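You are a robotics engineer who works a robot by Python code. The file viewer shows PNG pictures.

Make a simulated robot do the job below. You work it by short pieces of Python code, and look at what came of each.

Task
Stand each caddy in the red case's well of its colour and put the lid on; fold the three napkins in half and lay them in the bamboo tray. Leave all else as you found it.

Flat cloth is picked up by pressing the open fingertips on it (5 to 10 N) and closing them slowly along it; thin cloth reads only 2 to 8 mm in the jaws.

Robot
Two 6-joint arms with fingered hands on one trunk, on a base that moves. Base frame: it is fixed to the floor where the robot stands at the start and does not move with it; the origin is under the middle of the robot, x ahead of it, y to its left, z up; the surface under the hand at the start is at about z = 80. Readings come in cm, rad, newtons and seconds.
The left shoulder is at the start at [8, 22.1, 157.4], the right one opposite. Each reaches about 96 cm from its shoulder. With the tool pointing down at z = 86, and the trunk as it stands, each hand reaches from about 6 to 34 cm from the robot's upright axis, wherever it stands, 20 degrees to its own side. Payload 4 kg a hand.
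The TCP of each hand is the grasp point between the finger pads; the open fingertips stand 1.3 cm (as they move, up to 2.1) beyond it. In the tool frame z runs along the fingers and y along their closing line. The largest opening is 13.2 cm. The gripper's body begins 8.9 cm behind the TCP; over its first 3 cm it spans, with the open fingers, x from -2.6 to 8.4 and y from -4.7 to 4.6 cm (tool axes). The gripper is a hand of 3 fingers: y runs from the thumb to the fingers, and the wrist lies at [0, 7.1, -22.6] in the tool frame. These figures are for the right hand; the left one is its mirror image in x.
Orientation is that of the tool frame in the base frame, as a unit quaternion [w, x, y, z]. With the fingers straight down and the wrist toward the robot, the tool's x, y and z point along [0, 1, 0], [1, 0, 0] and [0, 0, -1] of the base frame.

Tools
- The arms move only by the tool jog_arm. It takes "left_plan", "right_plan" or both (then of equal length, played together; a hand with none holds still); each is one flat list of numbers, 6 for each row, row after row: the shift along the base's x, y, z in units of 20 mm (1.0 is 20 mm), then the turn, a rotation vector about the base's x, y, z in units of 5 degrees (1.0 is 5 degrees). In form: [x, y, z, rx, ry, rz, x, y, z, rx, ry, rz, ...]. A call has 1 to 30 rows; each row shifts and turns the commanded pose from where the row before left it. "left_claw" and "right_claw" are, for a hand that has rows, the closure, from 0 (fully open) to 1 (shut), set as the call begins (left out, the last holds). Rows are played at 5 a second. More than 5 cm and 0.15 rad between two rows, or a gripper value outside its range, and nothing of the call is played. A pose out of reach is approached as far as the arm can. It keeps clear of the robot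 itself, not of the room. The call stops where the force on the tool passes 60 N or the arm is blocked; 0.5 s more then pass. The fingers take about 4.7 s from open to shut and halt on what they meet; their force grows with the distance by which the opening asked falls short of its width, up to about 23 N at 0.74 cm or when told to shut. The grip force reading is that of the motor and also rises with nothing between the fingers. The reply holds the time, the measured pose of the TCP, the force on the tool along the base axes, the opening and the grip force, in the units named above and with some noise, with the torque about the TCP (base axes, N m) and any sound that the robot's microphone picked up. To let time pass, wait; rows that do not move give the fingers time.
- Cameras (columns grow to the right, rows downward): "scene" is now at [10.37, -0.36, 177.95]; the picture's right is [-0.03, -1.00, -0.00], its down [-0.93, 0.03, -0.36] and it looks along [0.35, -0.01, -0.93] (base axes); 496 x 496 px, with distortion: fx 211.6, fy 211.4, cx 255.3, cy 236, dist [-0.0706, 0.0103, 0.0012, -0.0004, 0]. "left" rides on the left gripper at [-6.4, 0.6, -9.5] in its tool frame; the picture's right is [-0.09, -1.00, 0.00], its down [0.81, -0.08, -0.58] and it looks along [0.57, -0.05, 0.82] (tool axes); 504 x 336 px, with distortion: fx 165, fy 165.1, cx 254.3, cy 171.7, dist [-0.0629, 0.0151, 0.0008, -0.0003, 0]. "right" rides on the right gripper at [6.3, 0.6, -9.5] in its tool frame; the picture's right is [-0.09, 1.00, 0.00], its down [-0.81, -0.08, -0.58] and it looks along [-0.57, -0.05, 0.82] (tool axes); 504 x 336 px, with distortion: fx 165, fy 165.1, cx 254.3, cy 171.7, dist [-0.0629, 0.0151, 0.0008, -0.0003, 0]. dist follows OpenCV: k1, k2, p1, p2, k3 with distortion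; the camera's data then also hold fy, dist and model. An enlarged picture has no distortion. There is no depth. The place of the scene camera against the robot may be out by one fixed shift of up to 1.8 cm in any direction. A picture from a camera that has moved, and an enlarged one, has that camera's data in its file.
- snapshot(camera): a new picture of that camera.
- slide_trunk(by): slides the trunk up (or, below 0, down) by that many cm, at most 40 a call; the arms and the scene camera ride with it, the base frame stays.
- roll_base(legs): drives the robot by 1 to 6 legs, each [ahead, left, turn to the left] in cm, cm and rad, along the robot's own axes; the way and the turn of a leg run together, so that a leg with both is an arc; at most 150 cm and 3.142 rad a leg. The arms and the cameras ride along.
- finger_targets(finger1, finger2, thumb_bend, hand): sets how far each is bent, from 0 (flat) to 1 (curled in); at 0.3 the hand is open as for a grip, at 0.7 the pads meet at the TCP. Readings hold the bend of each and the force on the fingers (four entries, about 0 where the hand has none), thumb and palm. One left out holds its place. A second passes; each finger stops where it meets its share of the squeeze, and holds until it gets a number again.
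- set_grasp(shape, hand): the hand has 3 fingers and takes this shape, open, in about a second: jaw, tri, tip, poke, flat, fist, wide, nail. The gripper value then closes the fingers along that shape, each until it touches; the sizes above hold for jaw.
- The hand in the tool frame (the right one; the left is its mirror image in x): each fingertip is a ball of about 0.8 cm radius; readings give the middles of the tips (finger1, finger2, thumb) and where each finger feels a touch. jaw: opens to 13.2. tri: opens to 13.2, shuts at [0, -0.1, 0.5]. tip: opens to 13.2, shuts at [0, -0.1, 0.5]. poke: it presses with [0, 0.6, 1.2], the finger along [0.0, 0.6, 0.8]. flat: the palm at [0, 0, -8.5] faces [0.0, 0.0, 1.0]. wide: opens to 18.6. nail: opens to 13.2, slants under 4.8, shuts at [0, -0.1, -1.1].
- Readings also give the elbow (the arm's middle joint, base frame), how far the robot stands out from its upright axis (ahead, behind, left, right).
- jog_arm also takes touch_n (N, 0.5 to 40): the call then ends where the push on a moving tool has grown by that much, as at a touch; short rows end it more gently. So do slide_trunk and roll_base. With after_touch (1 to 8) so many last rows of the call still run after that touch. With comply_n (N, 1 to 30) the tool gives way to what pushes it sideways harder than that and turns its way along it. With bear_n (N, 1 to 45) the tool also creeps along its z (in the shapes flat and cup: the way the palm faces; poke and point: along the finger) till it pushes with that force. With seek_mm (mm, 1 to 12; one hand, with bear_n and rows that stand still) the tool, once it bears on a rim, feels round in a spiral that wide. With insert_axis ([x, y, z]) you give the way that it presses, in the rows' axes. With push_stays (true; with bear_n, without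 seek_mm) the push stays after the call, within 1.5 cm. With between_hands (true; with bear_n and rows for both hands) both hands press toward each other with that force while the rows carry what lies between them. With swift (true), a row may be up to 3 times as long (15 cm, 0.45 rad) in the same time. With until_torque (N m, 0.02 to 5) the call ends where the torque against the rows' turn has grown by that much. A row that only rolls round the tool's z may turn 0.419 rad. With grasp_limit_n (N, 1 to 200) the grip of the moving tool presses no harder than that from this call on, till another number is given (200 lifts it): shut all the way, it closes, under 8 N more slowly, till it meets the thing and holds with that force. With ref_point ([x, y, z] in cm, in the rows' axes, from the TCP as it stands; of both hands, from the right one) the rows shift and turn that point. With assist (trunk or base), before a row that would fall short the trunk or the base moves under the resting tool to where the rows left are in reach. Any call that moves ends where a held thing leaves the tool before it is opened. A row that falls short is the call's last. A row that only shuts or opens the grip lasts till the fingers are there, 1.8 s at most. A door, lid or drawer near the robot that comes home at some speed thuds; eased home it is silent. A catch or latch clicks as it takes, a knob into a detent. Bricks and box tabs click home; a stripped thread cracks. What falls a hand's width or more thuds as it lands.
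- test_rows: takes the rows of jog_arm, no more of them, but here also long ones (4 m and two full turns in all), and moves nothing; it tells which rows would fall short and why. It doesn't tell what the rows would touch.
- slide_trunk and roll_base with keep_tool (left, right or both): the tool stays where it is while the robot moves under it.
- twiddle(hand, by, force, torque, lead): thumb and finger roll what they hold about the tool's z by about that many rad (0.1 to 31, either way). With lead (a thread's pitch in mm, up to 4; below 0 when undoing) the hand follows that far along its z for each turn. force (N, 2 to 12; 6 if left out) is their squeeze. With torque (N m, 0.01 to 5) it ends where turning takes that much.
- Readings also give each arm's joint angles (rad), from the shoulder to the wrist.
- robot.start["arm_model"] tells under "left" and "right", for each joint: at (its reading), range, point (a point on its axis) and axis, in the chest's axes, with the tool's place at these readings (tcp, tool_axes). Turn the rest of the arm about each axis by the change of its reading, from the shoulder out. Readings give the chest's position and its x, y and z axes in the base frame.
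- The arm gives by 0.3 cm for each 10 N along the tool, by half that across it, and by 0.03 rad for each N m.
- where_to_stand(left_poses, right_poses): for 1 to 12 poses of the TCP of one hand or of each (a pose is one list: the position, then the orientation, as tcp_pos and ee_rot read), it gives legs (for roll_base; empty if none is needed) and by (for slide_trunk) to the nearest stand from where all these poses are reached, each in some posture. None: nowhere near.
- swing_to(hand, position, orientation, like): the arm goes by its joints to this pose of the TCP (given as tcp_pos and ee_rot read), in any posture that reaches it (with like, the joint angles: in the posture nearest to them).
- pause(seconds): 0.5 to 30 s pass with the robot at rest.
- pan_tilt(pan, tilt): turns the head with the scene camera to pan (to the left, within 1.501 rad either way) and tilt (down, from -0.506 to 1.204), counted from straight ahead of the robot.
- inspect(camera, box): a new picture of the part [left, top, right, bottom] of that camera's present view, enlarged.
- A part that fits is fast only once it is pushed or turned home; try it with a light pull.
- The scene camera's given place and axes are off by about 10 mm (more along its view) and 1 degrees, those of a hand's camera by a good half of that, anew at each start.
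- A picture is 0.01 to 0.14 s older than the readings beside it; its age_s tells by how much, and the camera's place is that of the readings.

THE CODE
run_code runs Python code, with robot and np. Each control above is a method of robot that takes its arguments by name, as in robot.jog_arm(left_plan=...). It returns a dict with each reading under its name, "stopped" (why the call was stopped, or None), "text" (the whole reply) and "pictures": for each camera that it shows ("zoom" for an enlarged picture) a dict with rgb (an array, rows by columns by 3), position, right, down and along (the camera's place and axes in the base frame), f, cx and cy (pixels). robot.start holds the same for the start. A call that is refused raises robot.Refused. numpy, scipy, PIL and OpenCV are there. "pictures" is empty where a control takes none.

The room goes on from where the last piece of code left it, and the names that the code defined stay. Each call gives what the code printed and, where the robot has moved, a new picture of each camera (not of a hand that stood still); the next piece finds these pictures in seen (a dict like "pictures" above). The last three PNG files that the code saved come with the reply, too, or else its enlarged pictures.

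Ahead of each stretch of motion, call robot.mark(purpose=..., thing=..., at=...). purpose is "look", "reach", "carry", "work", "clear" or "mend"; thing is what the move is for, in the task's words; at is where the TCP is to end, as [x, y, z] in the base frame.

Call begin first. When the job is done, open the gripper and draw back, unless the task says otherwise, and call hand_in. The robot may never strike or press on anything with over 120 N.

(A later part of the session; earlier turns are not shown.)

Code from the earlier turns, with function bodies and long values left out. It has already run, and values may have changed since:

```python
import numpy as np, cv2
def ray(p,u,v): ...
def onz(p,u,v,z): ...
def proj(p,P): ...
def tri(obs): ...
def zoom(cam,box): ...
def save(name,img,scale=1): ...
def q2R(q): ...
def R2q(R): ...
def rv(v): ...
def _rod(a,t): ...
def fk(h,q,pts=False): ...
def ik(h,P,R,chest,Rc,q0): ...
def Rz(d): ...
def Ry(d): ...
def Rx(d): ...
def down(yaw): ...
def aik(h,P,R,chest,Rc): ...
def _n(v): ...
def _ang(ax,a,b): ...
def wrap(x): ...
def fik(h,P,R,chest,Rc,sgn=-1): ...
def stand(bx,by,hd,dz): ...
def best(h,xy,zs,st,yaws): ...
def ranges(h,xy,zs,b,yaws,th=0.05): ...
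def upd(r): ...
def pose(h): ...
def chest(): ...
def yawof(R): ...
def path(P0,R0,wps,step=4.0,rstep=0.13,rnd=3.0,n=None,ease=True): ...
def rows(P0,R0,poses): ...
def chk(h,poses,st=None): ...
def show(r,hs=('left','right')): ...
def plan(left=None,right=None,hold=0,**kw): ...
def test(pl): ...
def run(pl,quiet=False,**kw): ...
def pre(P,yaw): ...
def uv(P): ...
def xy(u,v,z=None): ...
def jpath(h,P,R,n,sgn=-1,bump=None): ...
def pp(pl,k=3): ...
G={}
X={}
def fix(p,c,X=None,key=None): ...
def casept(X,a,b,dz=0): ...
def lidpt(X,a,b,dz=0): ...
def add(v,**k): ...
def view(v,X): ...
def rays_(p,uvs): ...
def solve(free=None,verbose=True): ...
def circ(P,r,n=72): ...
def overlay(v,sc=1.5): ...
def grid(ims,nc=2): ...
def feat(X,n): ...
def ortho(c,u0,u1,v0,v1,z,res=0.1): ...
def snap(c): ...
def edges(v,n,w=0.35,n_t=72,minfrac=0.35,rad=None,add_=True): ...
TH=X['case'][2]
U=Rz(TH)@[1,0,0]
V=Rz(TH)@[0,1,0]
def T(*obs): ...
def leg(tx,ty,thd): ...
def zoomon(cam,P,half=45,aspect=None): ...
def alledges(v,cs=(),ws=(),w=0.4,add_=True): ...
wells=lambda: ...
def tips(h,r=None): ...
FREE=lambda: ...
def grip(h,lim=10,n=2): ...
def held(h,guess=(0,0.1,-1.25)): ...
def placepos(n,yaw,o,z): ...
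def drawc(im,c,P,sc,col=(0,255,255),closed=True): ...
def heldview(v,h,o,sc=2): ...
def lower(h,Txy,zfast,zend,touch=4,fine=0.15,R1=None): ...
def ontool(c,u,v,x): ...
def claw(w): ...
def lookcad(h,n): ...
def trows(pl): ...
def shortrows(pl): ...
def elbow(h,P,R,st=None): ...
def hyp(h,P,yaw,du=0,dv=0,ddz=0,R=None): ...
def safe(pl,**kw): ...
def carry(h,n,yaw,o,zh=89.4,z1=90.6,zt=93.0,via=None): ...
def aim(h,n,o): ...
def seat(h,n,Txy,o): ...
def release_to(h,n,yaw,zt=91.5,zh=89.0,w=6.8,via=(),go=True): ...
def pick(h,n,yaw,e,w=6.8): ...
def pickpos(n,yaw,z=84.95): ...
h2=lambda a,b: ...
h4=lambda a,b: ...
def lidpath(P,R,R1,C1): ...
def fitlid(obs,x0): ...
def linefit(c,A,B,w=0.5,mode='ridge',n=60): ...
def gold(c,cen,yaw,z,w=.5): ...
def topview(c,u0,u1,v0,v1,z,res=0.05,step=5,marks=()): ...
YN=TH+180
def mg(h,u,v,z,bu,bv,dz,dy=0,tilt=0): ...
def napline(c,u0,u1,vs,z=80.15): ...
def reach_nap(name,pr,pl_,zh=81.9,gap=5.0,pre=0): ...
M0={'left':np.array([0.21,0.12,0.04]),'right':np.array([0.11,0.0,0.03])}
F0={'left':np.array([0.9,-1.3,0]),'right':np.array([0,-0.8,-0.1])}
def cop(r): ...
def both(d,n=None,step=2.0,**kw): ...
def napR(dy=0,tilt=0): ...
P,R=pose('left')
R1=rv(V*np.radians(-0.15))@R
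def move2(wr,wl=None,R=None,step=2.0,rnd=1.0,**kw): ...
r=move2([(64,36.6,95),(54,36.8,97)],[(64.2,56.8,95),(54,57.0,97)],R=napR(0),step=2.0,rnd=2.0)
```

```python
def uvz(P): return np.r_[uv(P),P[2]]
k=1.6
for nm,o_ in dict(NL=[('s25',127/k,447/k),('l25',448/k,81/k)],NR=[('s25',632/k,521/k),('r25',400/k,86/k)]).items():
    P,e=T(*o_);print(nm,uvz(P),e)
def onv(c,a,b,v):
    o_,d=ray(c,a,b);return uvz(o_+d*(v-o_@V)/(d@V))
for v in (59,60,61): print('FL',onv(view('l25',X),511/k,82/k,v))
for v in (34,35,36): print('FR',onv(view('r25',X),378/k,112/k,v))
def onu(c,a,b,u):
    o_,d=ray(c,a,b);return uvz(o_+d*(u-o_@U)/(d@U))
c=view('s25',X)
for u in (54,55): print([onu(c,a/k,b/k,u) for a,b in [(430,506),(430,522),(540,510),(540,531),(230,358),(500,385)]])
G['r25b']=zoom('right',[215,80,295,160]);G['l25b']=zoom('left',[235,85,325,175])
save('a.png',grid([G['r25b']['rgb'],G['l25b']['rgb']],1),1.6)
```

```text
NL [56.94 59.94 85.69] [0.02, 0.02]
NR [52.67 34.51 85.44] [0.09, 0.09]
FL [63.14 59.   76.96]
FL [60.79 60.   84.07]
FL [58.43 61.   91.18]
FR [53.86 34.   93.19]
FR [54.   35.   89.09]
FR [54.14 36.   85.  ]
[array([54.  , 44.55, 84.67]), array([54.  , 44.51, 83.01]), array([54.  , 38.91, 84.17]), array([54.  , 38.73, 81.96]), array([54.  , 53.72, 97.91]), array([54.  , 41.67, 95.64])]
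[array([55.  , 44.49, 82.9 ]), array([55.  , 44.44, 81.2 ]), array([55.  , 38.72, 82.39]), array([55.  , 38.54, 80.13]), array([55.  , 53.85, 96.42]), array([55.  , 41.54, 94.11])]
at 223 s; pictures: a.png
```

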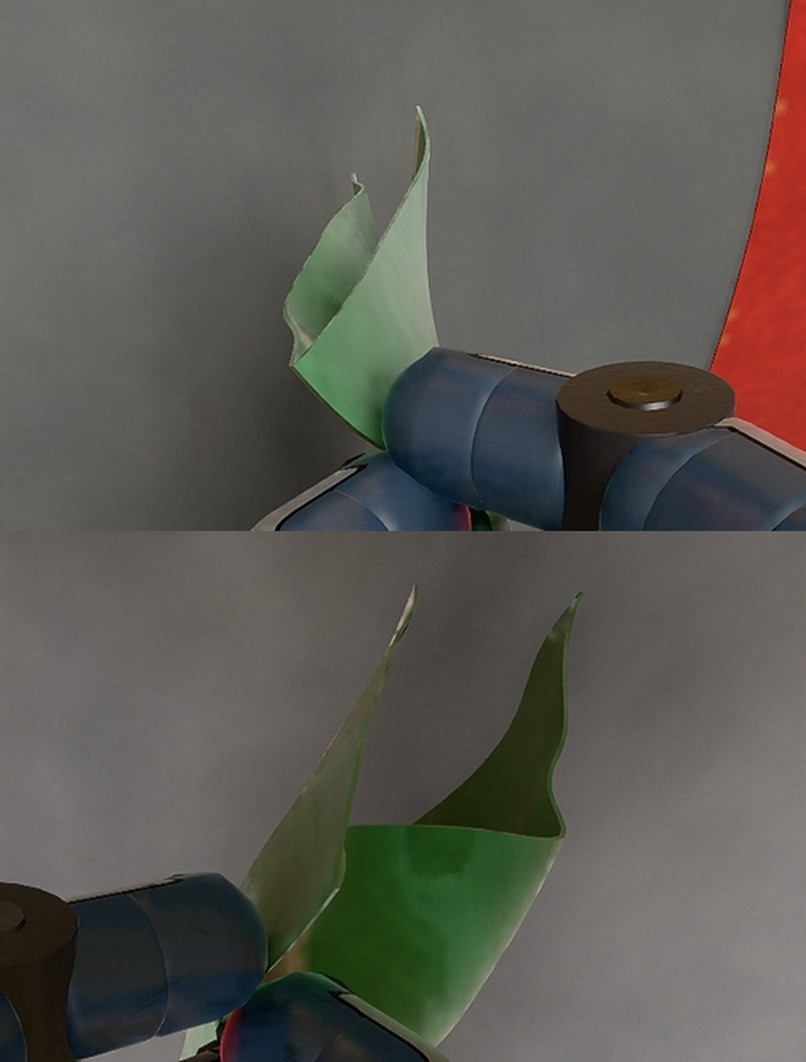

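```python
robot.mark(purpose='carry',thing='green napkin',at=list(xy(41,2,82.6)))
r=upd(robot.roll_base(legs=[leg(*xy(1.0,12.2),TH)]));show(r);print(uv(np.array(r['robot x, y, heading'][:2])),uv(pose('right')[0]),uv(pose('left')[0]))
G['s26']=zoom('scene',[200,150,310,290]);save('a.png',topview(view('s26',X),20,72,-8,32,82,0.06))
```

```text
t 225.1 stopped: None
  left [60.29 10.64 96.99] yaw 168.6 tilt 0.3 F [0.5, -0.8, -0.7] M [0.12, 0.07, 0.04] w 0.56 g 21.7 ff [0.0, 0.0, 0.0, 0.0, 0.1, 0.0]
  right [56.31 -9.15 97.02] yaw 168.7 tilt 0.4 F [-0.2, -0.2, -0.4] M [0.06, -0.07, 0.03] w 0.0 g 20.1 ff [0.0, 0.1, 0.0, 0.0, 0.0, 0.1]
[ 0.57 12.18] [57.    2.29] [56.95 22.48]
at 225 s; pictures: scene, right, left, a.png
```

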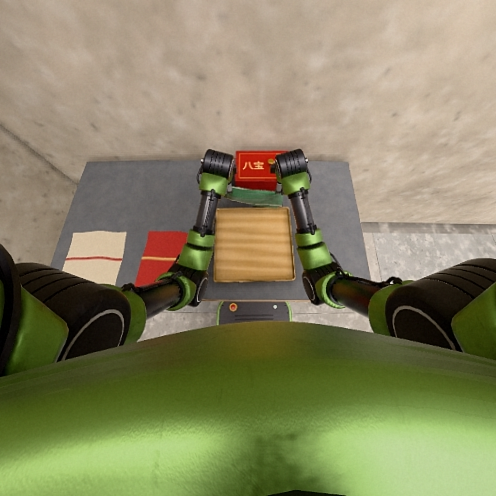

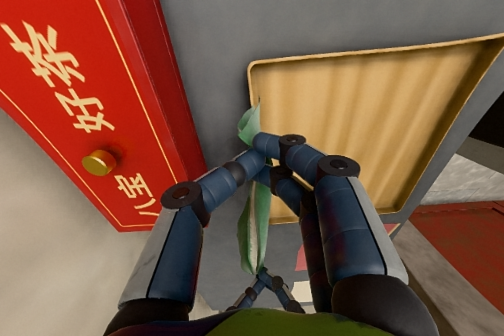

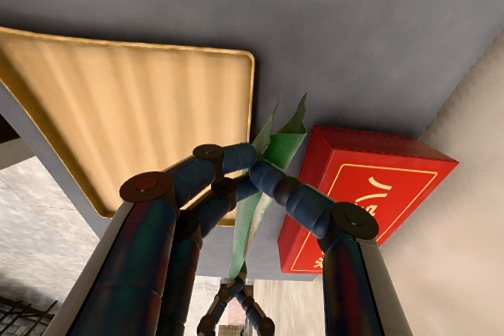

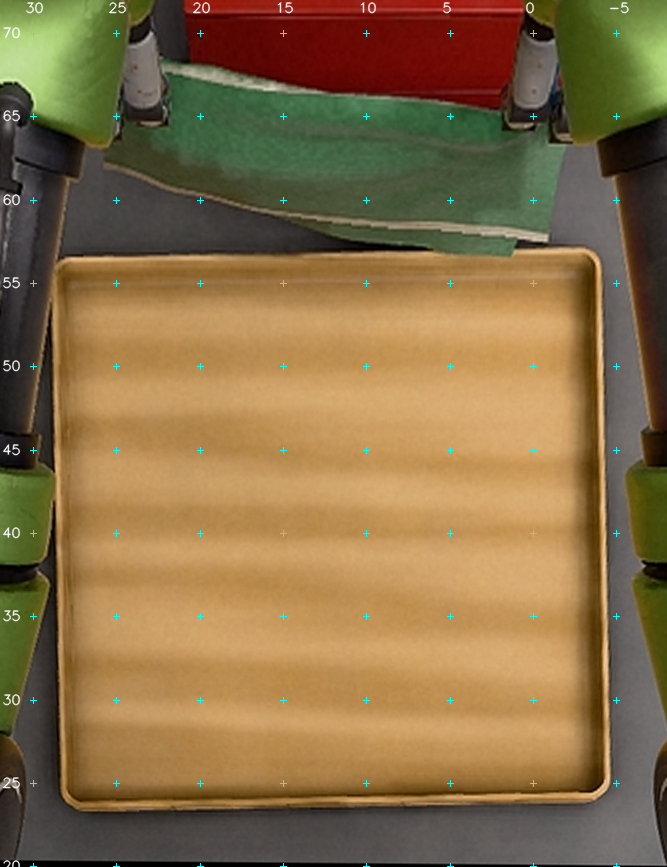

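```python
def lay(u0,u1,vr,vl,zend,tilt=20,skew=0.0,ztouch=94.5,step=1.6):
    def w(v,s_):
        return [(xy(u0-1.2+s_,v,ztouch),napR(0)),(xy(u1+2.6+s_,v,zend+1.0),napR(0,tilt)),(xy(u1+s_,v,zend),napR(0,tilt))]
    pl=plan(right=w(vr,skew/2),left=w(vl,-skew/2),step=step,rnd=1.5,rstep=0.1);return safe(pl)
robot.mark(purpose='carry',thing='green napkin',at=list(xy(40.5,2,82.7)))
r=lay(57,40.5,2.05,22.25,82.7,skew=0.3)
G['s27']=zoom('scene',[205,185,305,290]);save('a.png',topview(view('s27',X),20,60,-8,32,80.8,0.045))
G['r27']=zoom('right',[60,60,380,300]);G['l27']=zoom('left',[130,60,450,300]);save('b.png',grid([G['r27']['rgb'],G['l27']['rgb']],1),1.6)
```

```text
plan left 18 min margin 0.12 at 0/18, end 0.66, max joint step 0.11
  plan right 18 min margin 0.12 at 0/18, end 0.66, max joint step 0.11
t 230.0 stopped: None
  left [43.9  13.48 82.76] yaw 168.5 tilt 19.5 F [0.9, -1.4, 0.1] M [0.23, 0.2, 0.11] w 0.49 g 21.7 ff [0.1, 0.0, 0.0, 0.0, 0.0, 0.0]
  right [40.16 -6.35 82.74] yaw 168.2 tilt 19.5 F [-0.3, 1.0, -0.2] M [-0.14, -0.1, -0.04] w 0.0 g 20.2 ff [0.0, 0.0, 0.1, 0.0, 0.0, 0.0]
at 230 s; pictures: scene, right, left, a.png, b.png
```

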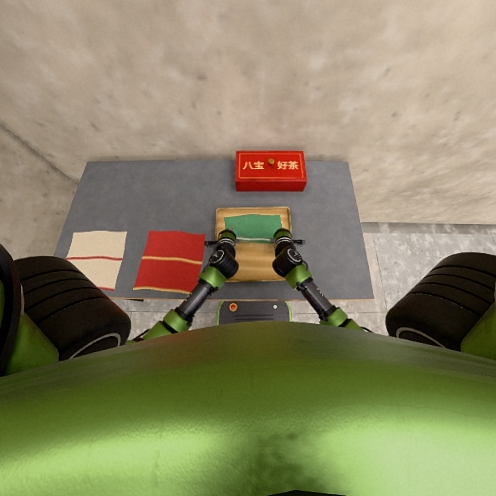

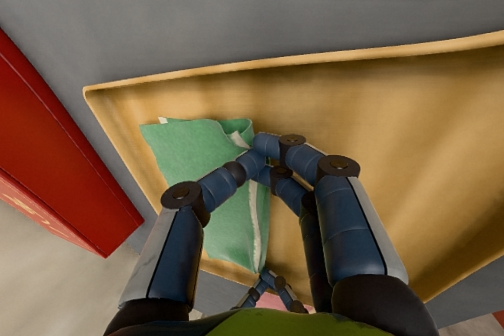

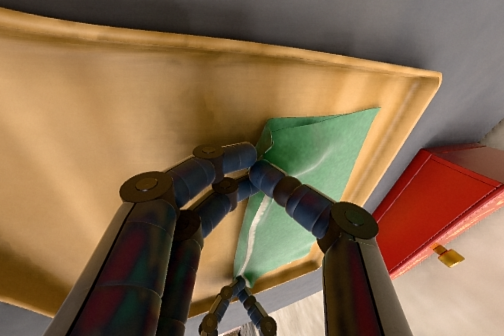

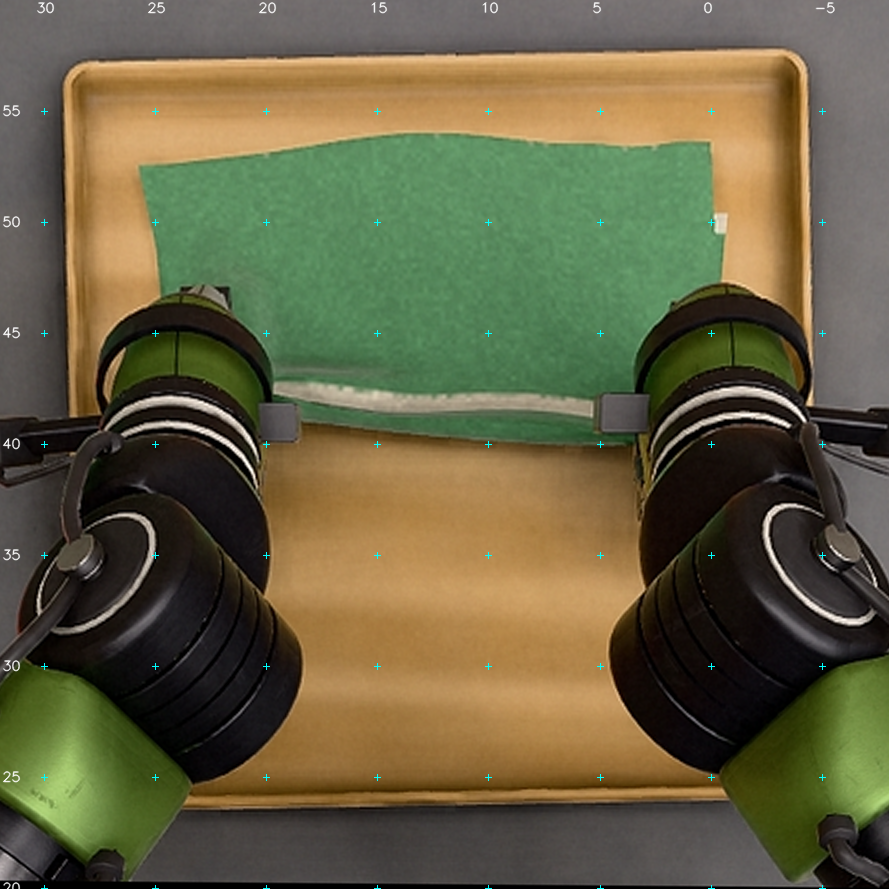

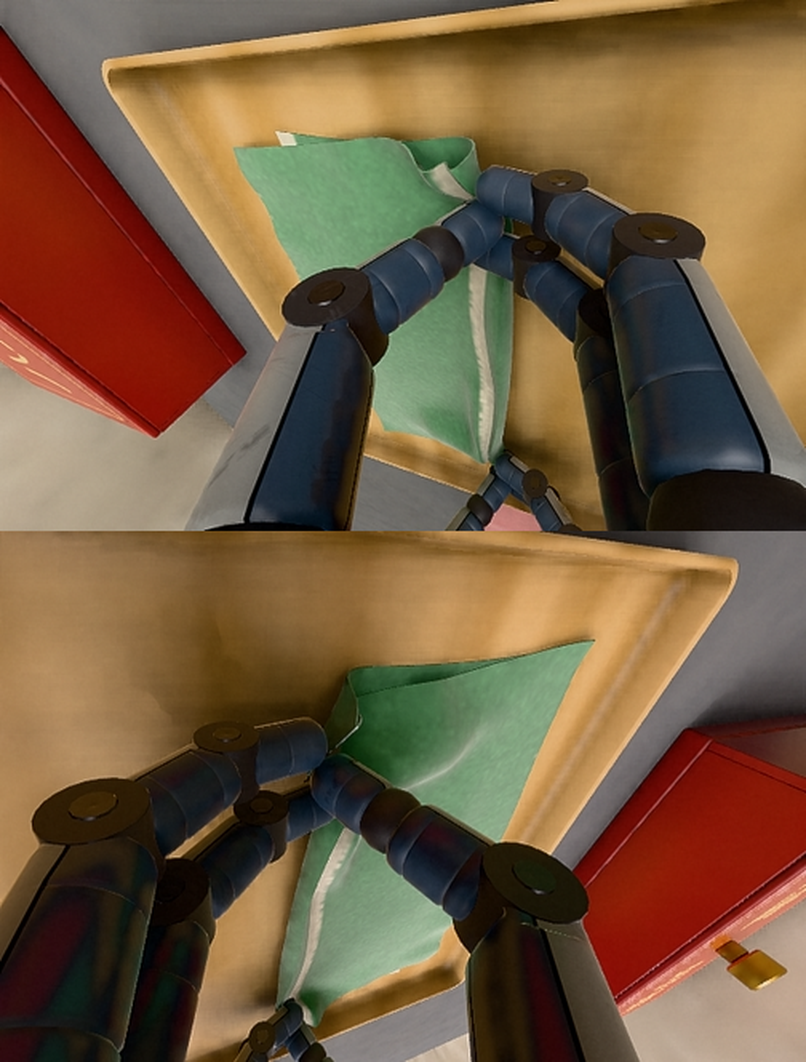

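```python
def letgo(gap=2.6,up=3.0,back=0.8,wait=5,R=None):
    pl={}
    for h in ('left','right'):
        P,R_=pose(h);pl[h]=[(P+[0,0,0.06*min(i+1,4)],R_) for i in range(wait)];pl[h]+=path(*pl[h][-1],[(P+[0,0,up]-U*back,R)],n=5)
    return run(pl,left_claw=claw(gap),right_claw=claw(gap))
robot.mark(purpose='clear',thing='green napkin',at=list(pose('right')[0]+[0,0,3]))
r=letgo()
def traylook(tag):
    G['s'+tag]=zoom('scene',[205,185,305,290]);save('a.png',topview(view('s'+tag,X),20,60,-8,32,80.8,0.045))
    G['r'+tag]=zoom('right',[80,60,380,290]);G['l'+tag]=zoom('left',[130,60,430,290]);save('b.png',grid([G['r'+tag]['rgb'],G['l'+tag]['rgb']],1),1.6)
traylook('28')
```

```text
t 233.1 stopped: None
  left [43.15 13.67 85.65] yaw 168.5 tilt 19.5 F [0.1, -0.7, -0.6] M [0.12, 0.01, 0.07] w 2.52 g 0.0 ff [0.1, 0.1, 0.0, 0.1, 0.0, 0.0]
  right [39.41 -6.17 85.64] yaw 168.1 tilt 19.5 F [-0.8, 0.4, -0.7] M [-0.05, -0.19, -0.01] w 2.65 g 0.1 ff [0.1, 0.0, 0.1, 0.0, 0.0, 0.1]
at 233 s; pictures: scene, right, left, a.png, b.png
```

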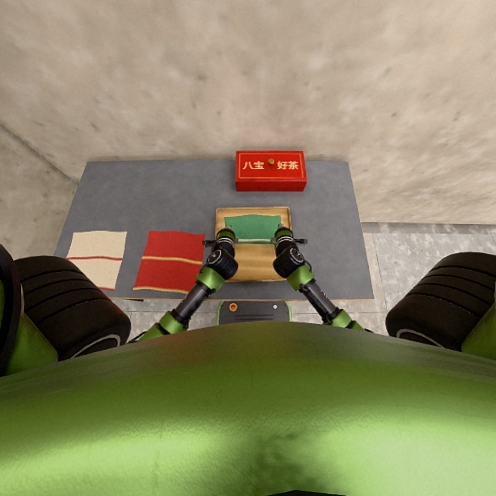

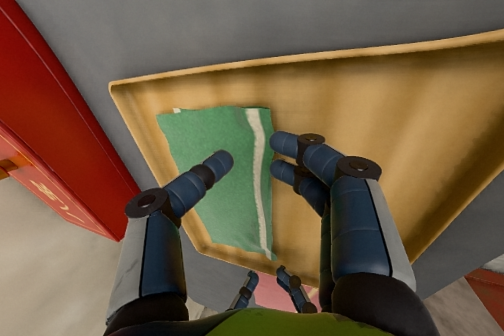

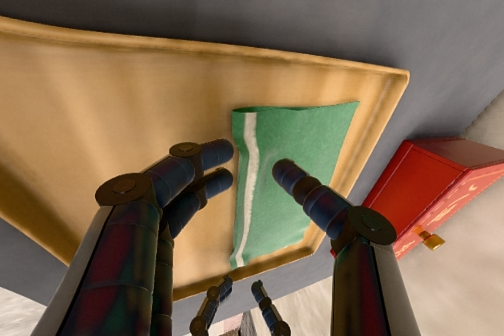

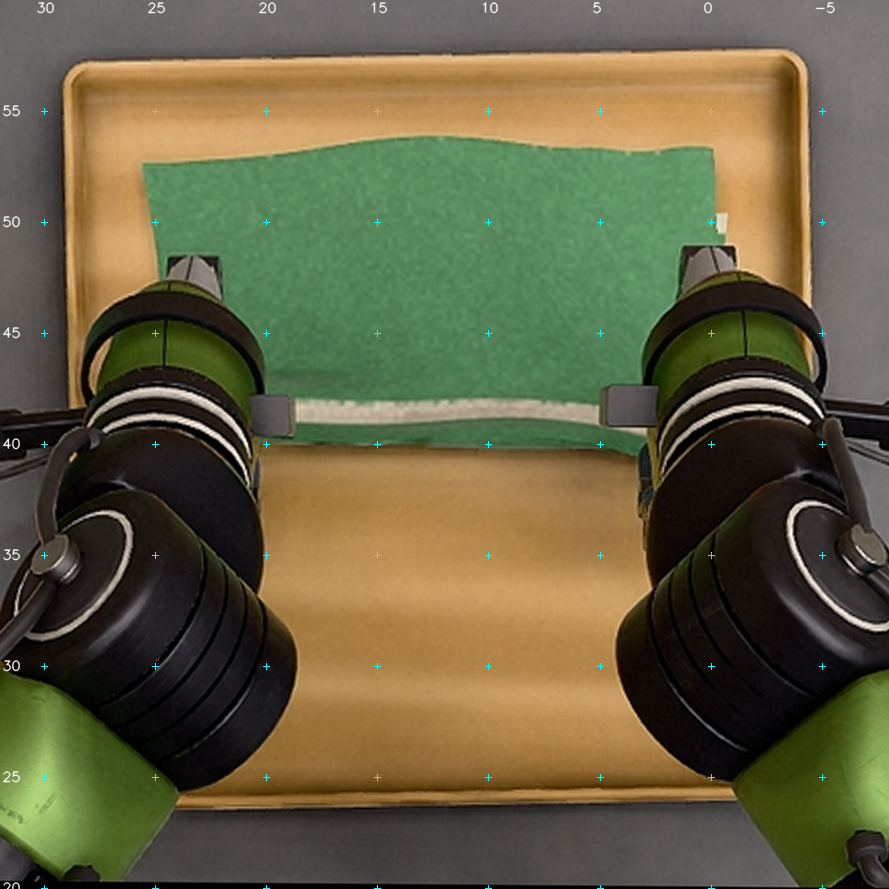

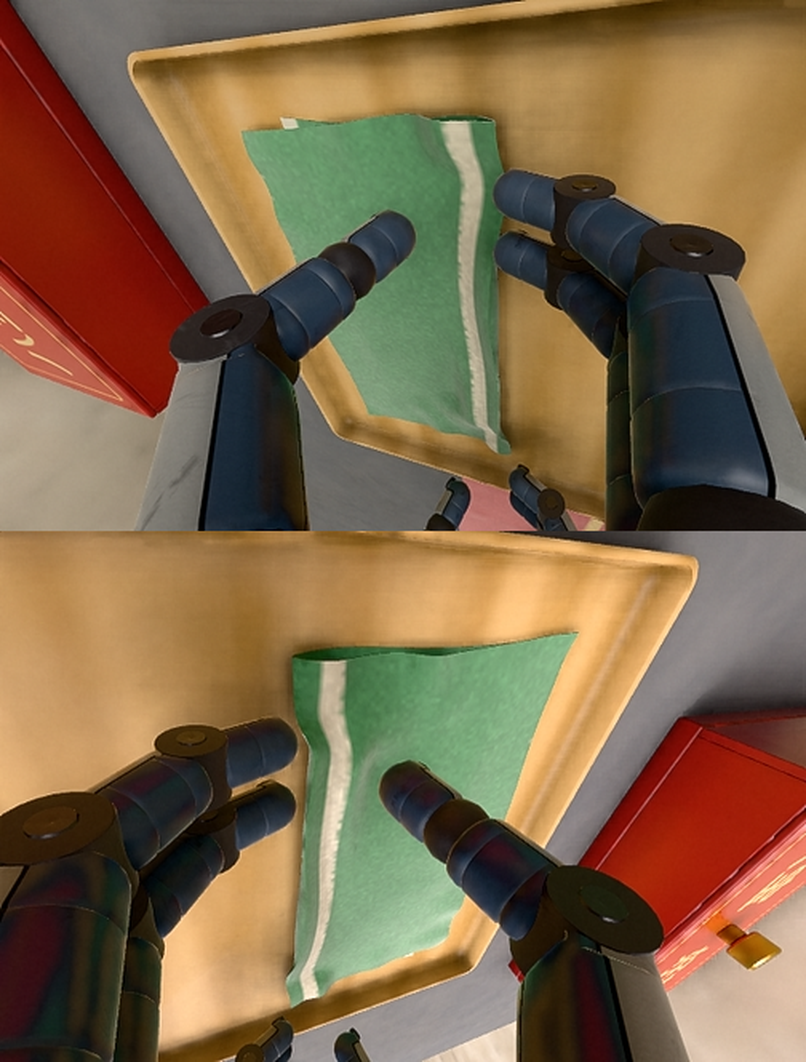

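```python
Rt=napR(0,-4)
robot.mark(purpose='mend',thing='green napkin',at=list(xy(37.8,3.5,82.2)))
pl=plan(right=[(xy(40.7,3.5,84.2),Rt),(xy(40.7,3.5,82.7),Rt)],left=[(xy(40.9,21,84.2),Rt),(xy(40.9,21,82.7),Rt)],step=1.6,rnd=0.6,rstep=0.08)
r=safe(pl,left_claw=claw(5),right_claw=claw(5))
for h in ('left','right'): M0[h]=np.array(r[h+'_moment']);F0[h]=np.array(r[h+'_wrist_force'])
r=upd(robot.jog_arm(left_plan=[0]*30,right_plan=[0]*30,bear_n=2.5));show(r);cop(r)
traylook('29')
```

```text
plan left 8 min margin 0.37 at 5/8, end 0.37, max joint step 0.12
  plan right 8 min margin 0.38 at 5/8, end 0.39, max joint step 0.11
t 235.1 stopped: None
  left [44.35 12.37 82.73] yaw 168.5 tilt 4.2 F [0.6, -1.3, -0.8] M [0.22, 0.07, 0.02] w 4.9 g 0.0 ff [0.0, 0.0, 0.0, 0.0, 0.0, 0.0]
  right [40.66 -4.71 82.72] yaw 168.7 tilt 4.5 F [0.4, -0.3, 0.2] M [0.05, 0.02, 0.03] w 4.91 g 0.1 ff [0.1, 0.0, 0.0, 0.1, 0.0, 0.0]
t 236.5 stopped: None
  left [44.27 12.41 82.15] yaw 168.5 tilt 4.1 F [0.0, -0.8, 0.9] M [0.14, -0.07, 0.02] w 4.9 g 0.0 ff [0.1, 0.0, 0.0, 0.0, 0.0, 0.0]
  right [40.57 -4.79 82.26] yaw 168.7 tilt 4.5 F [0.5, -0.2, 0.1] M [0.03, 0.05, 0.01] w 4.91 g 0.0 ff [0.1, 0.0, 0.0, 0.0, 0.1, 0.0]
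   left Fz 1.7 centre of push u 9.0 v -3.0 None
   right Fz -0.1 centre of push u -5.1 v -5.1 None
at 237 s; pictures: scene, right, left, a.png, b.png
```

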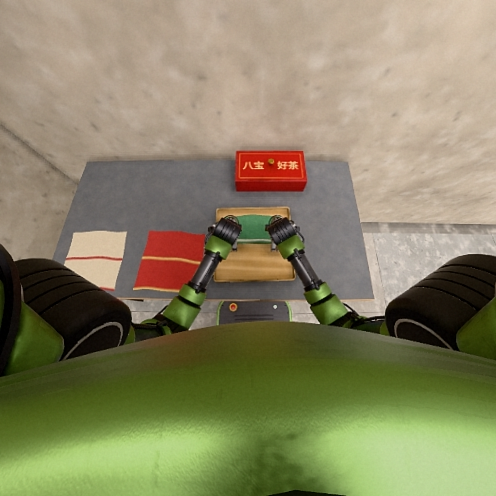

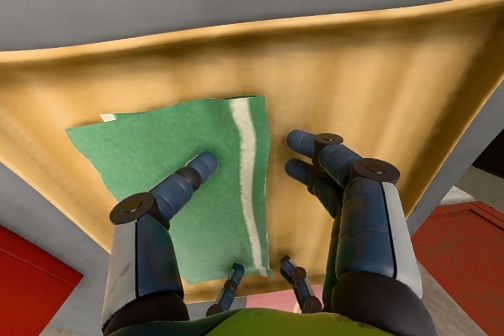

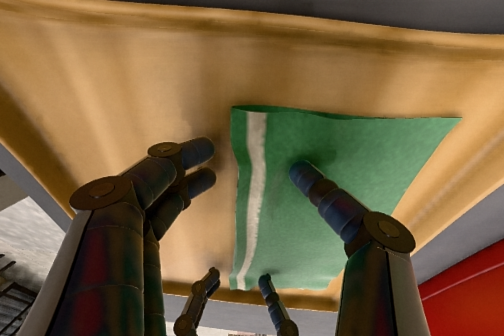

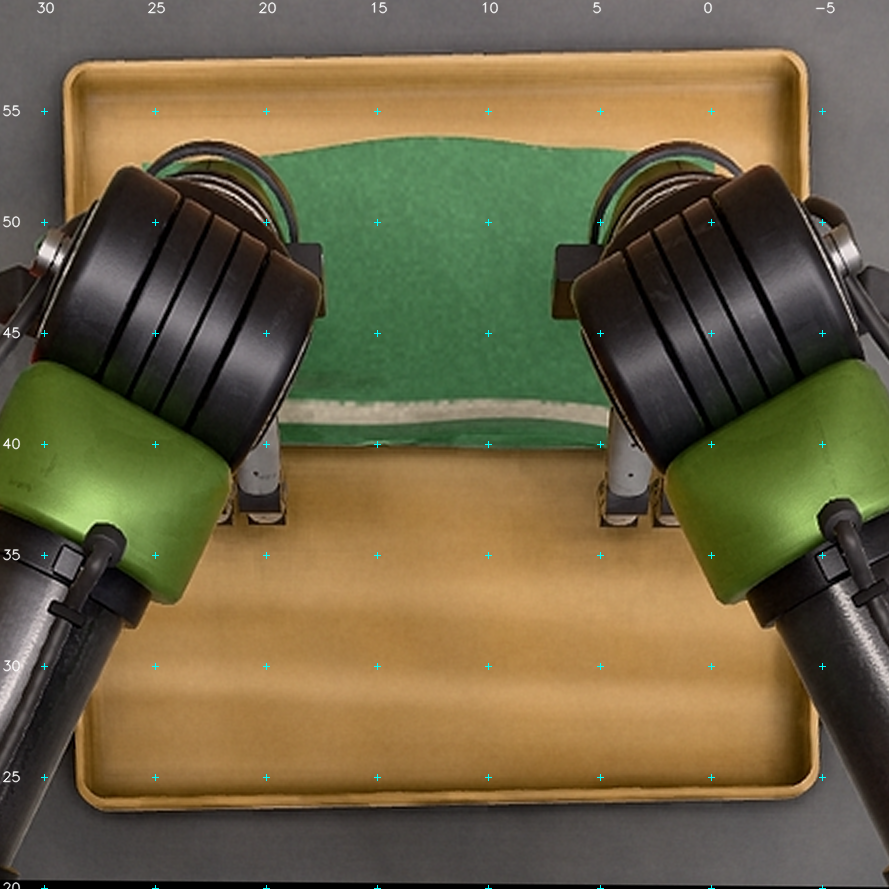

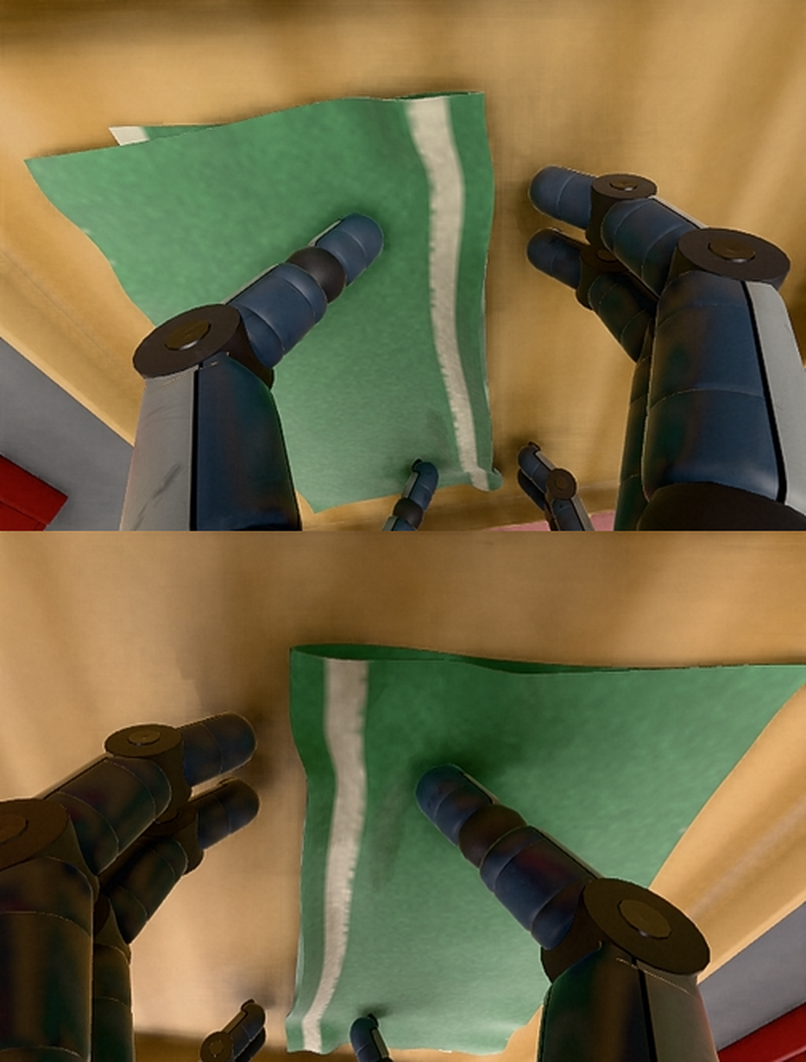

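```python
row=list(-U*0.3/2)+[0,0,0]
r=upd(robot.jog_arm(left_plan=[0]*18+row*8,right_plan=[0]*18+row*8,bear_n=2.5));show(r);cop(r)
print(uv(pose('right')[0]),uv(pose('left')[0]))
traylook('30')
```

```text
t 239.2 stopped: None
  left [41.97 12.9  82.13] yaw 168.5 tilt 4.0 F [1.2, -0.8, 0.5] M [0.11, 0.03, 0.02] w 4.95 g 0.1 ff [0.0, 0.1, 0.0, 0.1, 0.0, 0.0]
  right [38.23 -4.24 82.13] yaw 168.7 tilt 4.2 F [0.9, -0.3, 0.8] M [0.06, 0.03, -0.01] w 4.84 g 0.1 ff [0.0, 0.0, 0.1, 0.1, 0.0, 0.0]
   left Fz 1.3 centre of push u 4.7 v -7.7 None
   right Fz 0.6 centre of push u -2.0 v 1.3 None
[38.31  3.49] [38.54 21.03]
at 239 s; pictures: scene, right, left, a.png, b.png
```

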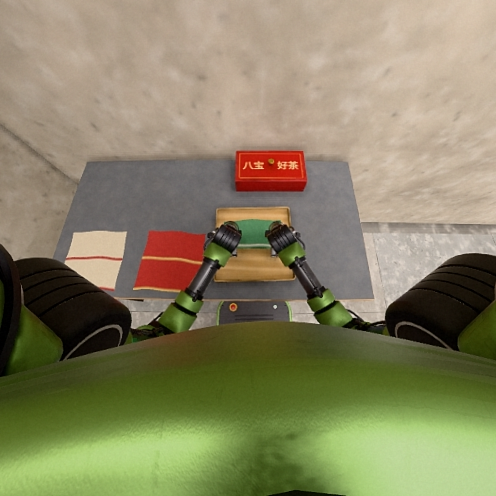

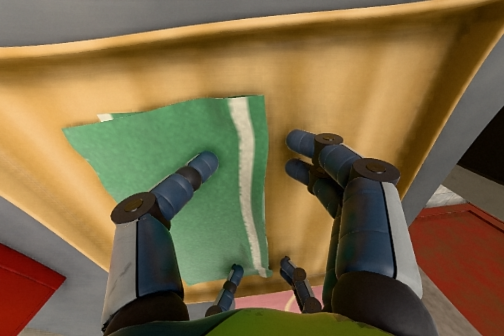

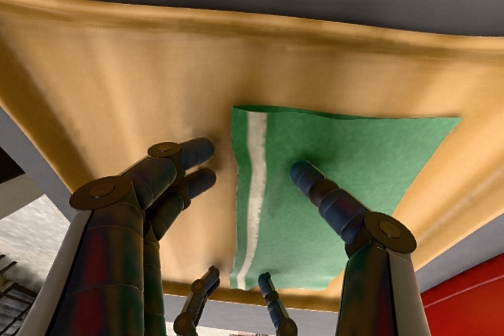

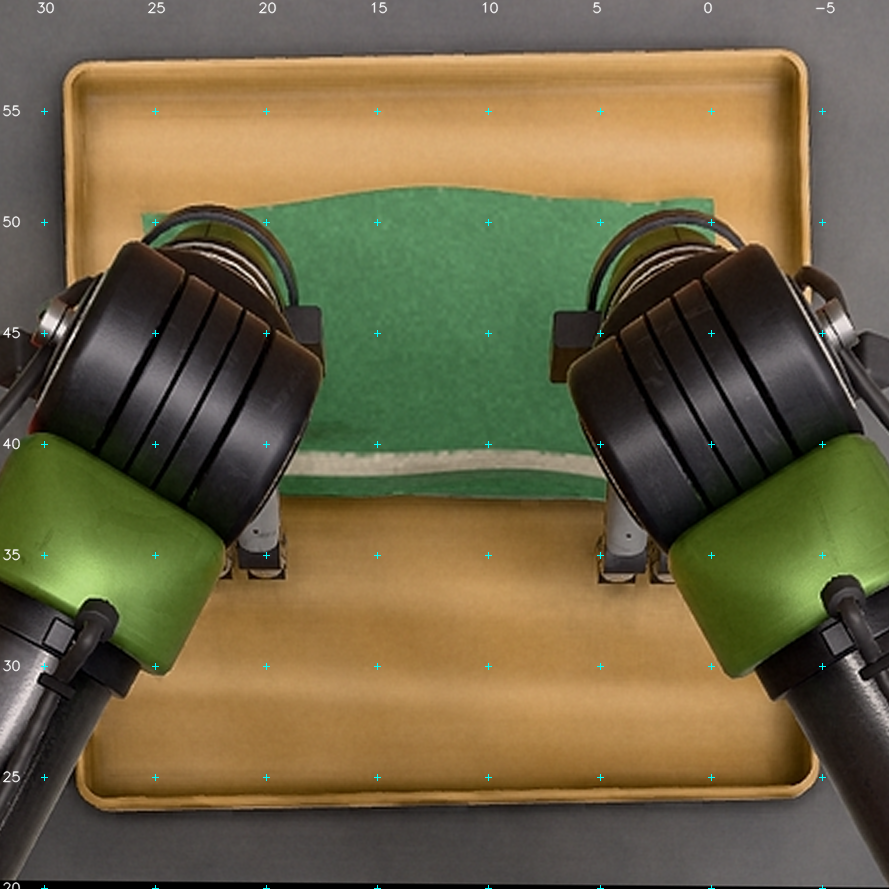

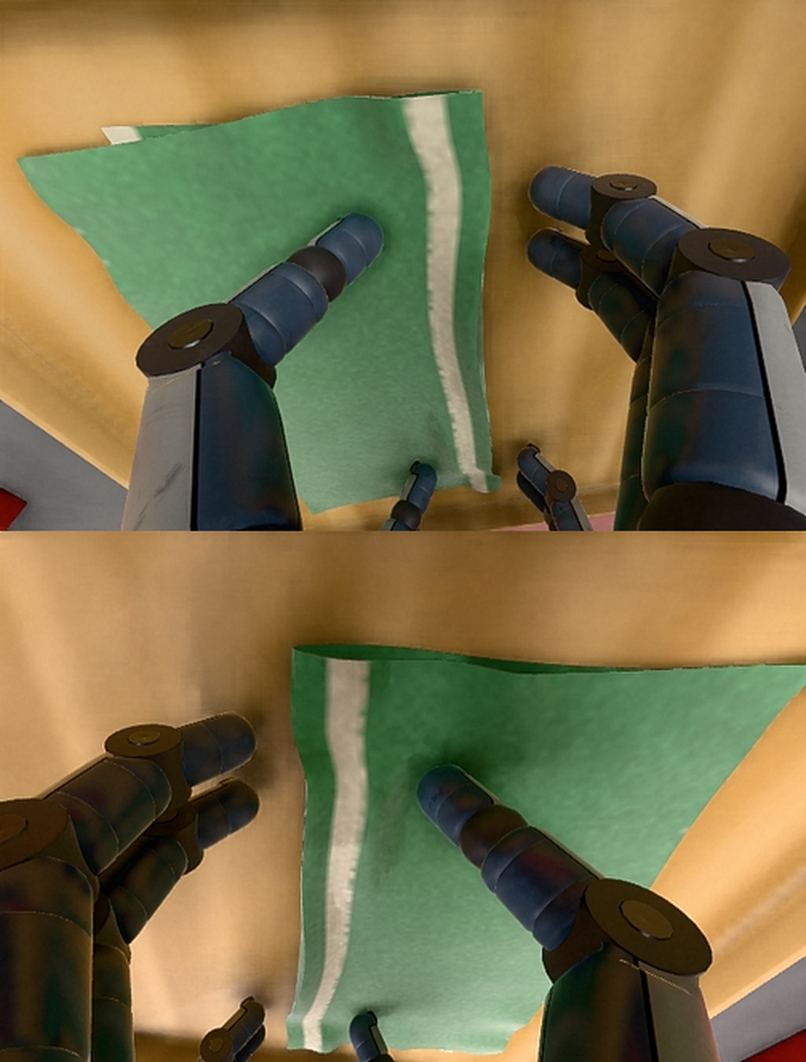

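```python
def napR(dy=0,tilt=0): return rv(V*np.radians(0.5-tilt))@down(YN+dy)
robot.mark(purpose='reach',thing='red napkin',at=list(xy(31.55,37.1,81.5)))
r=move2([(38.3,3.5,84.5),(35.5,2.3,88)],[(38.5,21,84.5),(36.8,22.0,88)],R=None,step=1.8,rnd=1.0)
r=upd(robot.roll_base(legs=[leg(*xy(-2.5,47.1),TH)]));show(r);print(uv(np.array(r['robot x, y, heading'][:2])),uv(pose('right')[0]),uv(pose('left')[0]))
G['r31']=snap('right');G['l31']=snap('left');G['s31']=zoom('scene',[205,200,380,300])
print(napline(view('r31',X),17.5,49,(37.1,)),napline(view('l31',X),17.5,49,(57.1,)))
save('a.png',np.hstack([topview(view('l31',X),15,50,44,64,80.15,0.045),topview(view('r31',X),15,50,30,50,80.15,0.045)]))
save('b.png',topview(view('s31',X),20,60,-8,32,80.8,0.05))
```

```text
plan left 5 min margin 0.37 at 4/5, end 0.37, max joint step 0.05
  plan right 5 min margin 0.40 at 4/5, end 0.40, max joint step 0.06
t 240.8 stopped: None
  left [40.35 14.22 87.97] yaw 168.5 tilt 4.1 F [1.0, -0.6, -0.8] M [0.09, 0.13, 0.02] w 4.97 g 0.1 ff [0.0, 0.0, 0.0, 0.0, 0.0, 0.1]
  right [35.17 -4.86 87.92] yaw 168.7 tilt 4.3 F [0.4, -0.1, -0.4] M [0.02, 0.03, -0.02] w 4.91 g 0.1 ff [0.0, 0.0, 0.1, 0.0, 0.1, 0.0]
t 243.6 stopped: None
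  left [44.44 49.45 87.95] yaw 168.1 tilt 4.2 F [0.3, 0.2, -0.4] M [-0.03, 0.02, 0.0] w 4.97 g 0.0 ff [0.0, 0.0, 0.0, 0.0, 0.0, 0.0]
  right [39.21 30.38 87.94] yaw 168.5 tilt 4.5 F [-0.2, -0.3, -0.5] M [0.05, -0.05, 0.01] w 4.91 g 0.0 ff [0.0, 0.0, 0.1, 0.0, 0.0, 0.0]
[-2.35 47.04] [32.34 37.61] [33.66 57.34]
[(37.1, array([18.46, 19.36, 31.38, 32.38, 44.56]))] [(57.1, array([20.62, 21.54, 33.52, 34.58, 46.46]))]
at 244 s; pictures: scene, right, left, a.png, b.png
```

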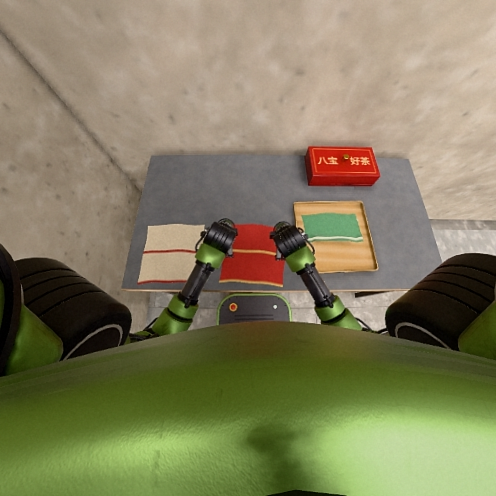

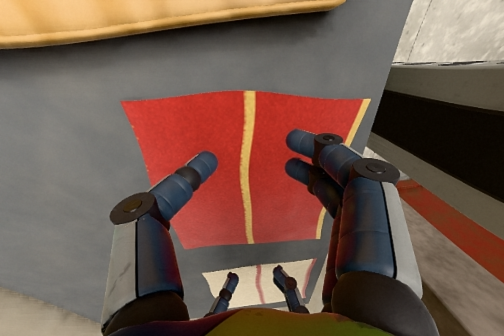

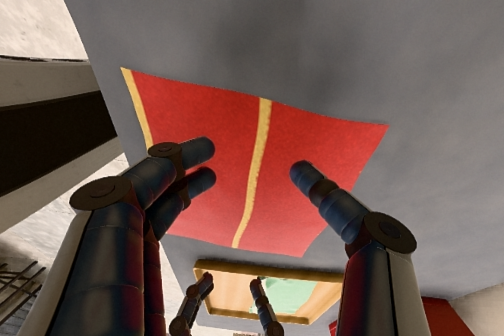

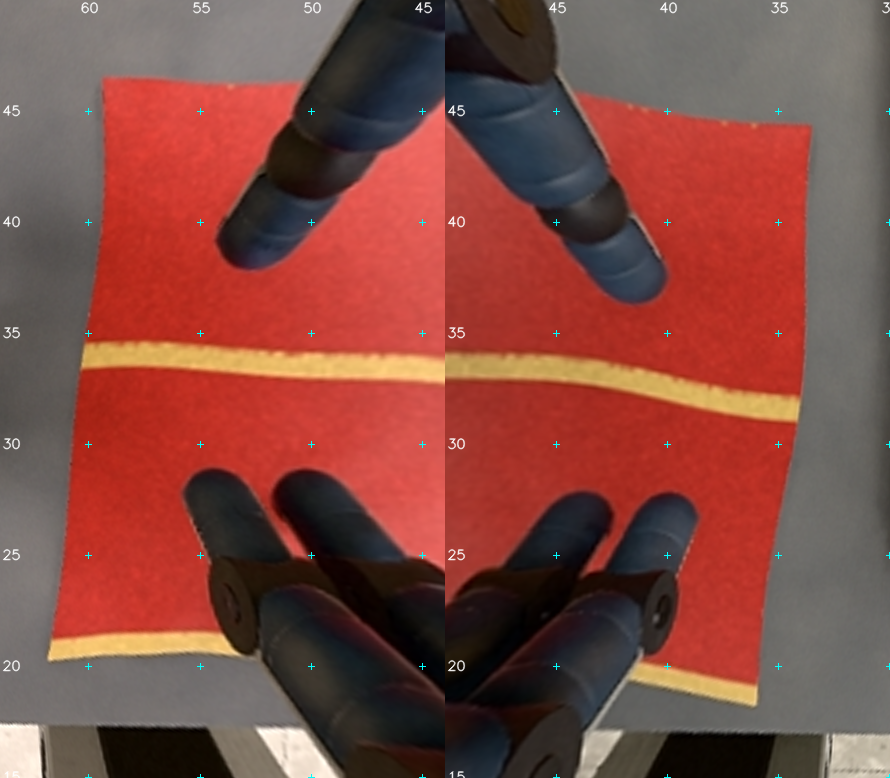

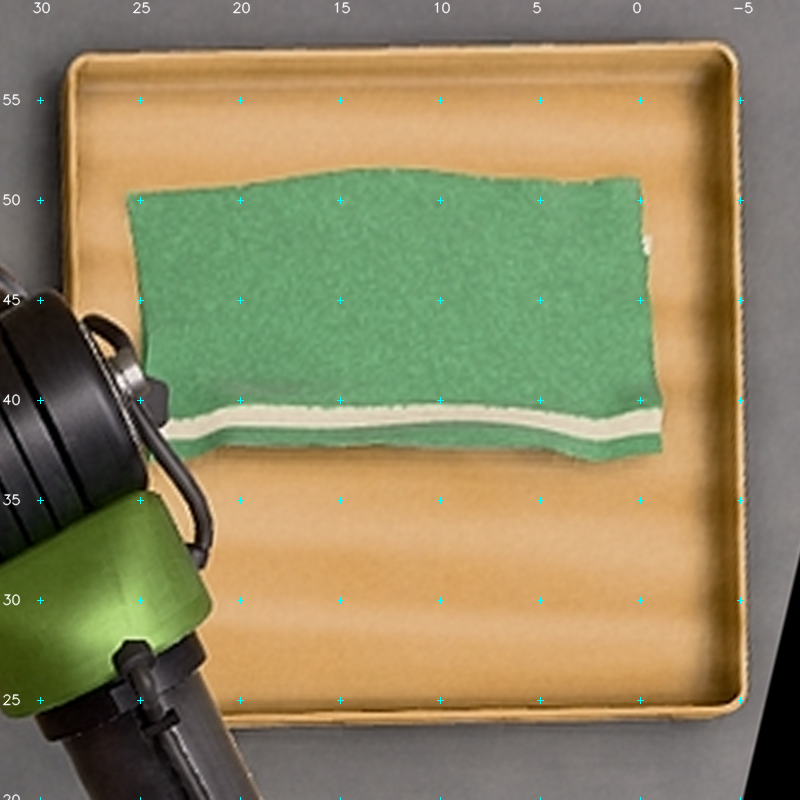

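```python
def pinch(name,pr,pl_,gap=3.0,zh=81.75,bear=8):
    dy=-np.degrees(np.arctan2(pl_[0]-pr[0],pl_[1]-pr[1]));R1=napR(dy);Tr=xy(*pr,zh);Tl=xy(*pl_,zh)
    pl=plan(left=[(Tl+[0,0,2.0],R1),(Tl,None)],right=[(Tr+[0,0,2.0],R1),(Tr,None)],step=1.6,rnd=0.8)
    robot.mark(purpose='reach',thing=name+' napkin',at=list(Tr))
    r=safe(pl,left_claw=claw(gap),right_claw=claw(gap),grasp_limit_n=22)
    for h in ('left','right'): M0[h]=np.array(r[h+'_moment']);F0[h]=np.array(r[h+'_wrist_force'])
    assert abs(r['left_width']-gap)<.4 and abs(r['right_width']-gap)<.4
    robot.mark(purpose='work',thing=name+' napkin',at=list(xy(*pr,81.4)))
    r=upd(robot.jog_arm(left_plan=[0]*24,right_plan=[0]*24,bear_n=bear));show(r);cop(r);print(uv(pose('right')[0]),uv(pose('left')[0]))
    return r
def shut(bear=8):
    r=upd(robot.jog_arm(left_plan=[0]*42,right_plan=[0]*42,bear_n=bear,left_claw=1.0,right_claw=1.0));show(r);cop(r)
    print(r['left_fingertips'],r['right_fingertips']);return r
def pinchlook(tag,box=[205,205,305,295]):
    G['r'+tag]=zoom('right',[170,80,350,220]);G['l'+tag]=zoom('left',[160,80,340,220]);G['s'+tag]=zoom('scene',box)
    save('a.png',grid([G['r'+tag]['rgb'],G['l'+tag]['rgb']],1),1.6);save('b.png',G['s'+tag]['rgb'],1.6)
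r=pinch('red',(31.5,37.1),(33.55,57.1))
r=shut()
pinchlook('32')
```

```text
plan left 5 min margin 0.35 at 2/5, end 0.36, max joint step 0.08
  plan right 5 min margin 0.43 at 0/5, end 0.60, max joint step 0.09
t 245.1 stopped: None
  left [44.23 49.12 81.77] yaw 162.8 tilt 0.6 F [-0.2, -0.2, 0.0] M [0.04, -0.02, 0.03] w 2.9 g 0.0 ff [0.1, 0.0, 0.0, 0.0, 0.1, 0.0]
  right [38.26 29.97 81.75] yaw 162.5 tilt 0.3 F [0.7, -0.1, -0.1] M [0.02, 0.08, -0.01] w 2.81 g 0.1 ff [0.0, 0.1, 0.0, 0.0, 0.1, 0.0]
t 246.2 stopped: None
  left [44.24 49.12 81.46] yaw 162.8 tilt 0.4 F [-0.6, 1.1, 10.9] M [0.19, 0.07, 0.04] w 2.97 g 0.1 ff [0.0, 0.0, 0.1, 0.1, 3.9, 0.0]
  right [38.23 29.98 81.44] yaw 162.5 tilt 0.2 F [-1.1, -1.4, 9.6] M [0.0, 0.1, 0.0] w 2.95 g 0.0 ff [0.0, 0.1, 0.0, 0.0, 0.0, 0.0]
   left Fz 10.9 centre of push u -1.1 v 1.2 [None, None, [0.16, -2.54, 1.47]]
   right Fz 9.7 centre of push u -0.2 v -0.2 None
[31.46 37.02] [33.53 56.97]
t 248.8 stopped: stopped in row 1 (right hand): the held thing left the tool; the commanded pose is now the measured one
  left [44.49 49.02 81.61] yaw 162.8 tilt 0.2 F [-0.5, -0.7, 0.4] M [0.14, -0.03, 0.01] w 0.0 g 22.3 ff [0.0, 0.0, 0.1, 0.1, 0.1, 0.0]
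  right [38.3  29.99 81.34] yaw 162.5 tilt 0.1 F [-0.5, -0.9, 4.9] M [0.01, -0.03, -0.01] w 0.13 g 0.1 ff [0.0, 0.0, 0.0, 0.0, 0.0, 0.1]
   left Fz 0.4 centre of push u -2.0 v 20.0 None
   right Fz 5.0 centre of push u 2.2 v 0.2 None
[[-1.13, 0.85, 0.04], [1.24, 0.04, 0.5], [0.07, 0.1, 0.1]] [[1.21, 1.01, 0.42], [-1.2, -0.14, 0.37], [0.03, -0.81, 0.33]]
at 249 s; pictures: scene, right, left, a.png, b.png
```

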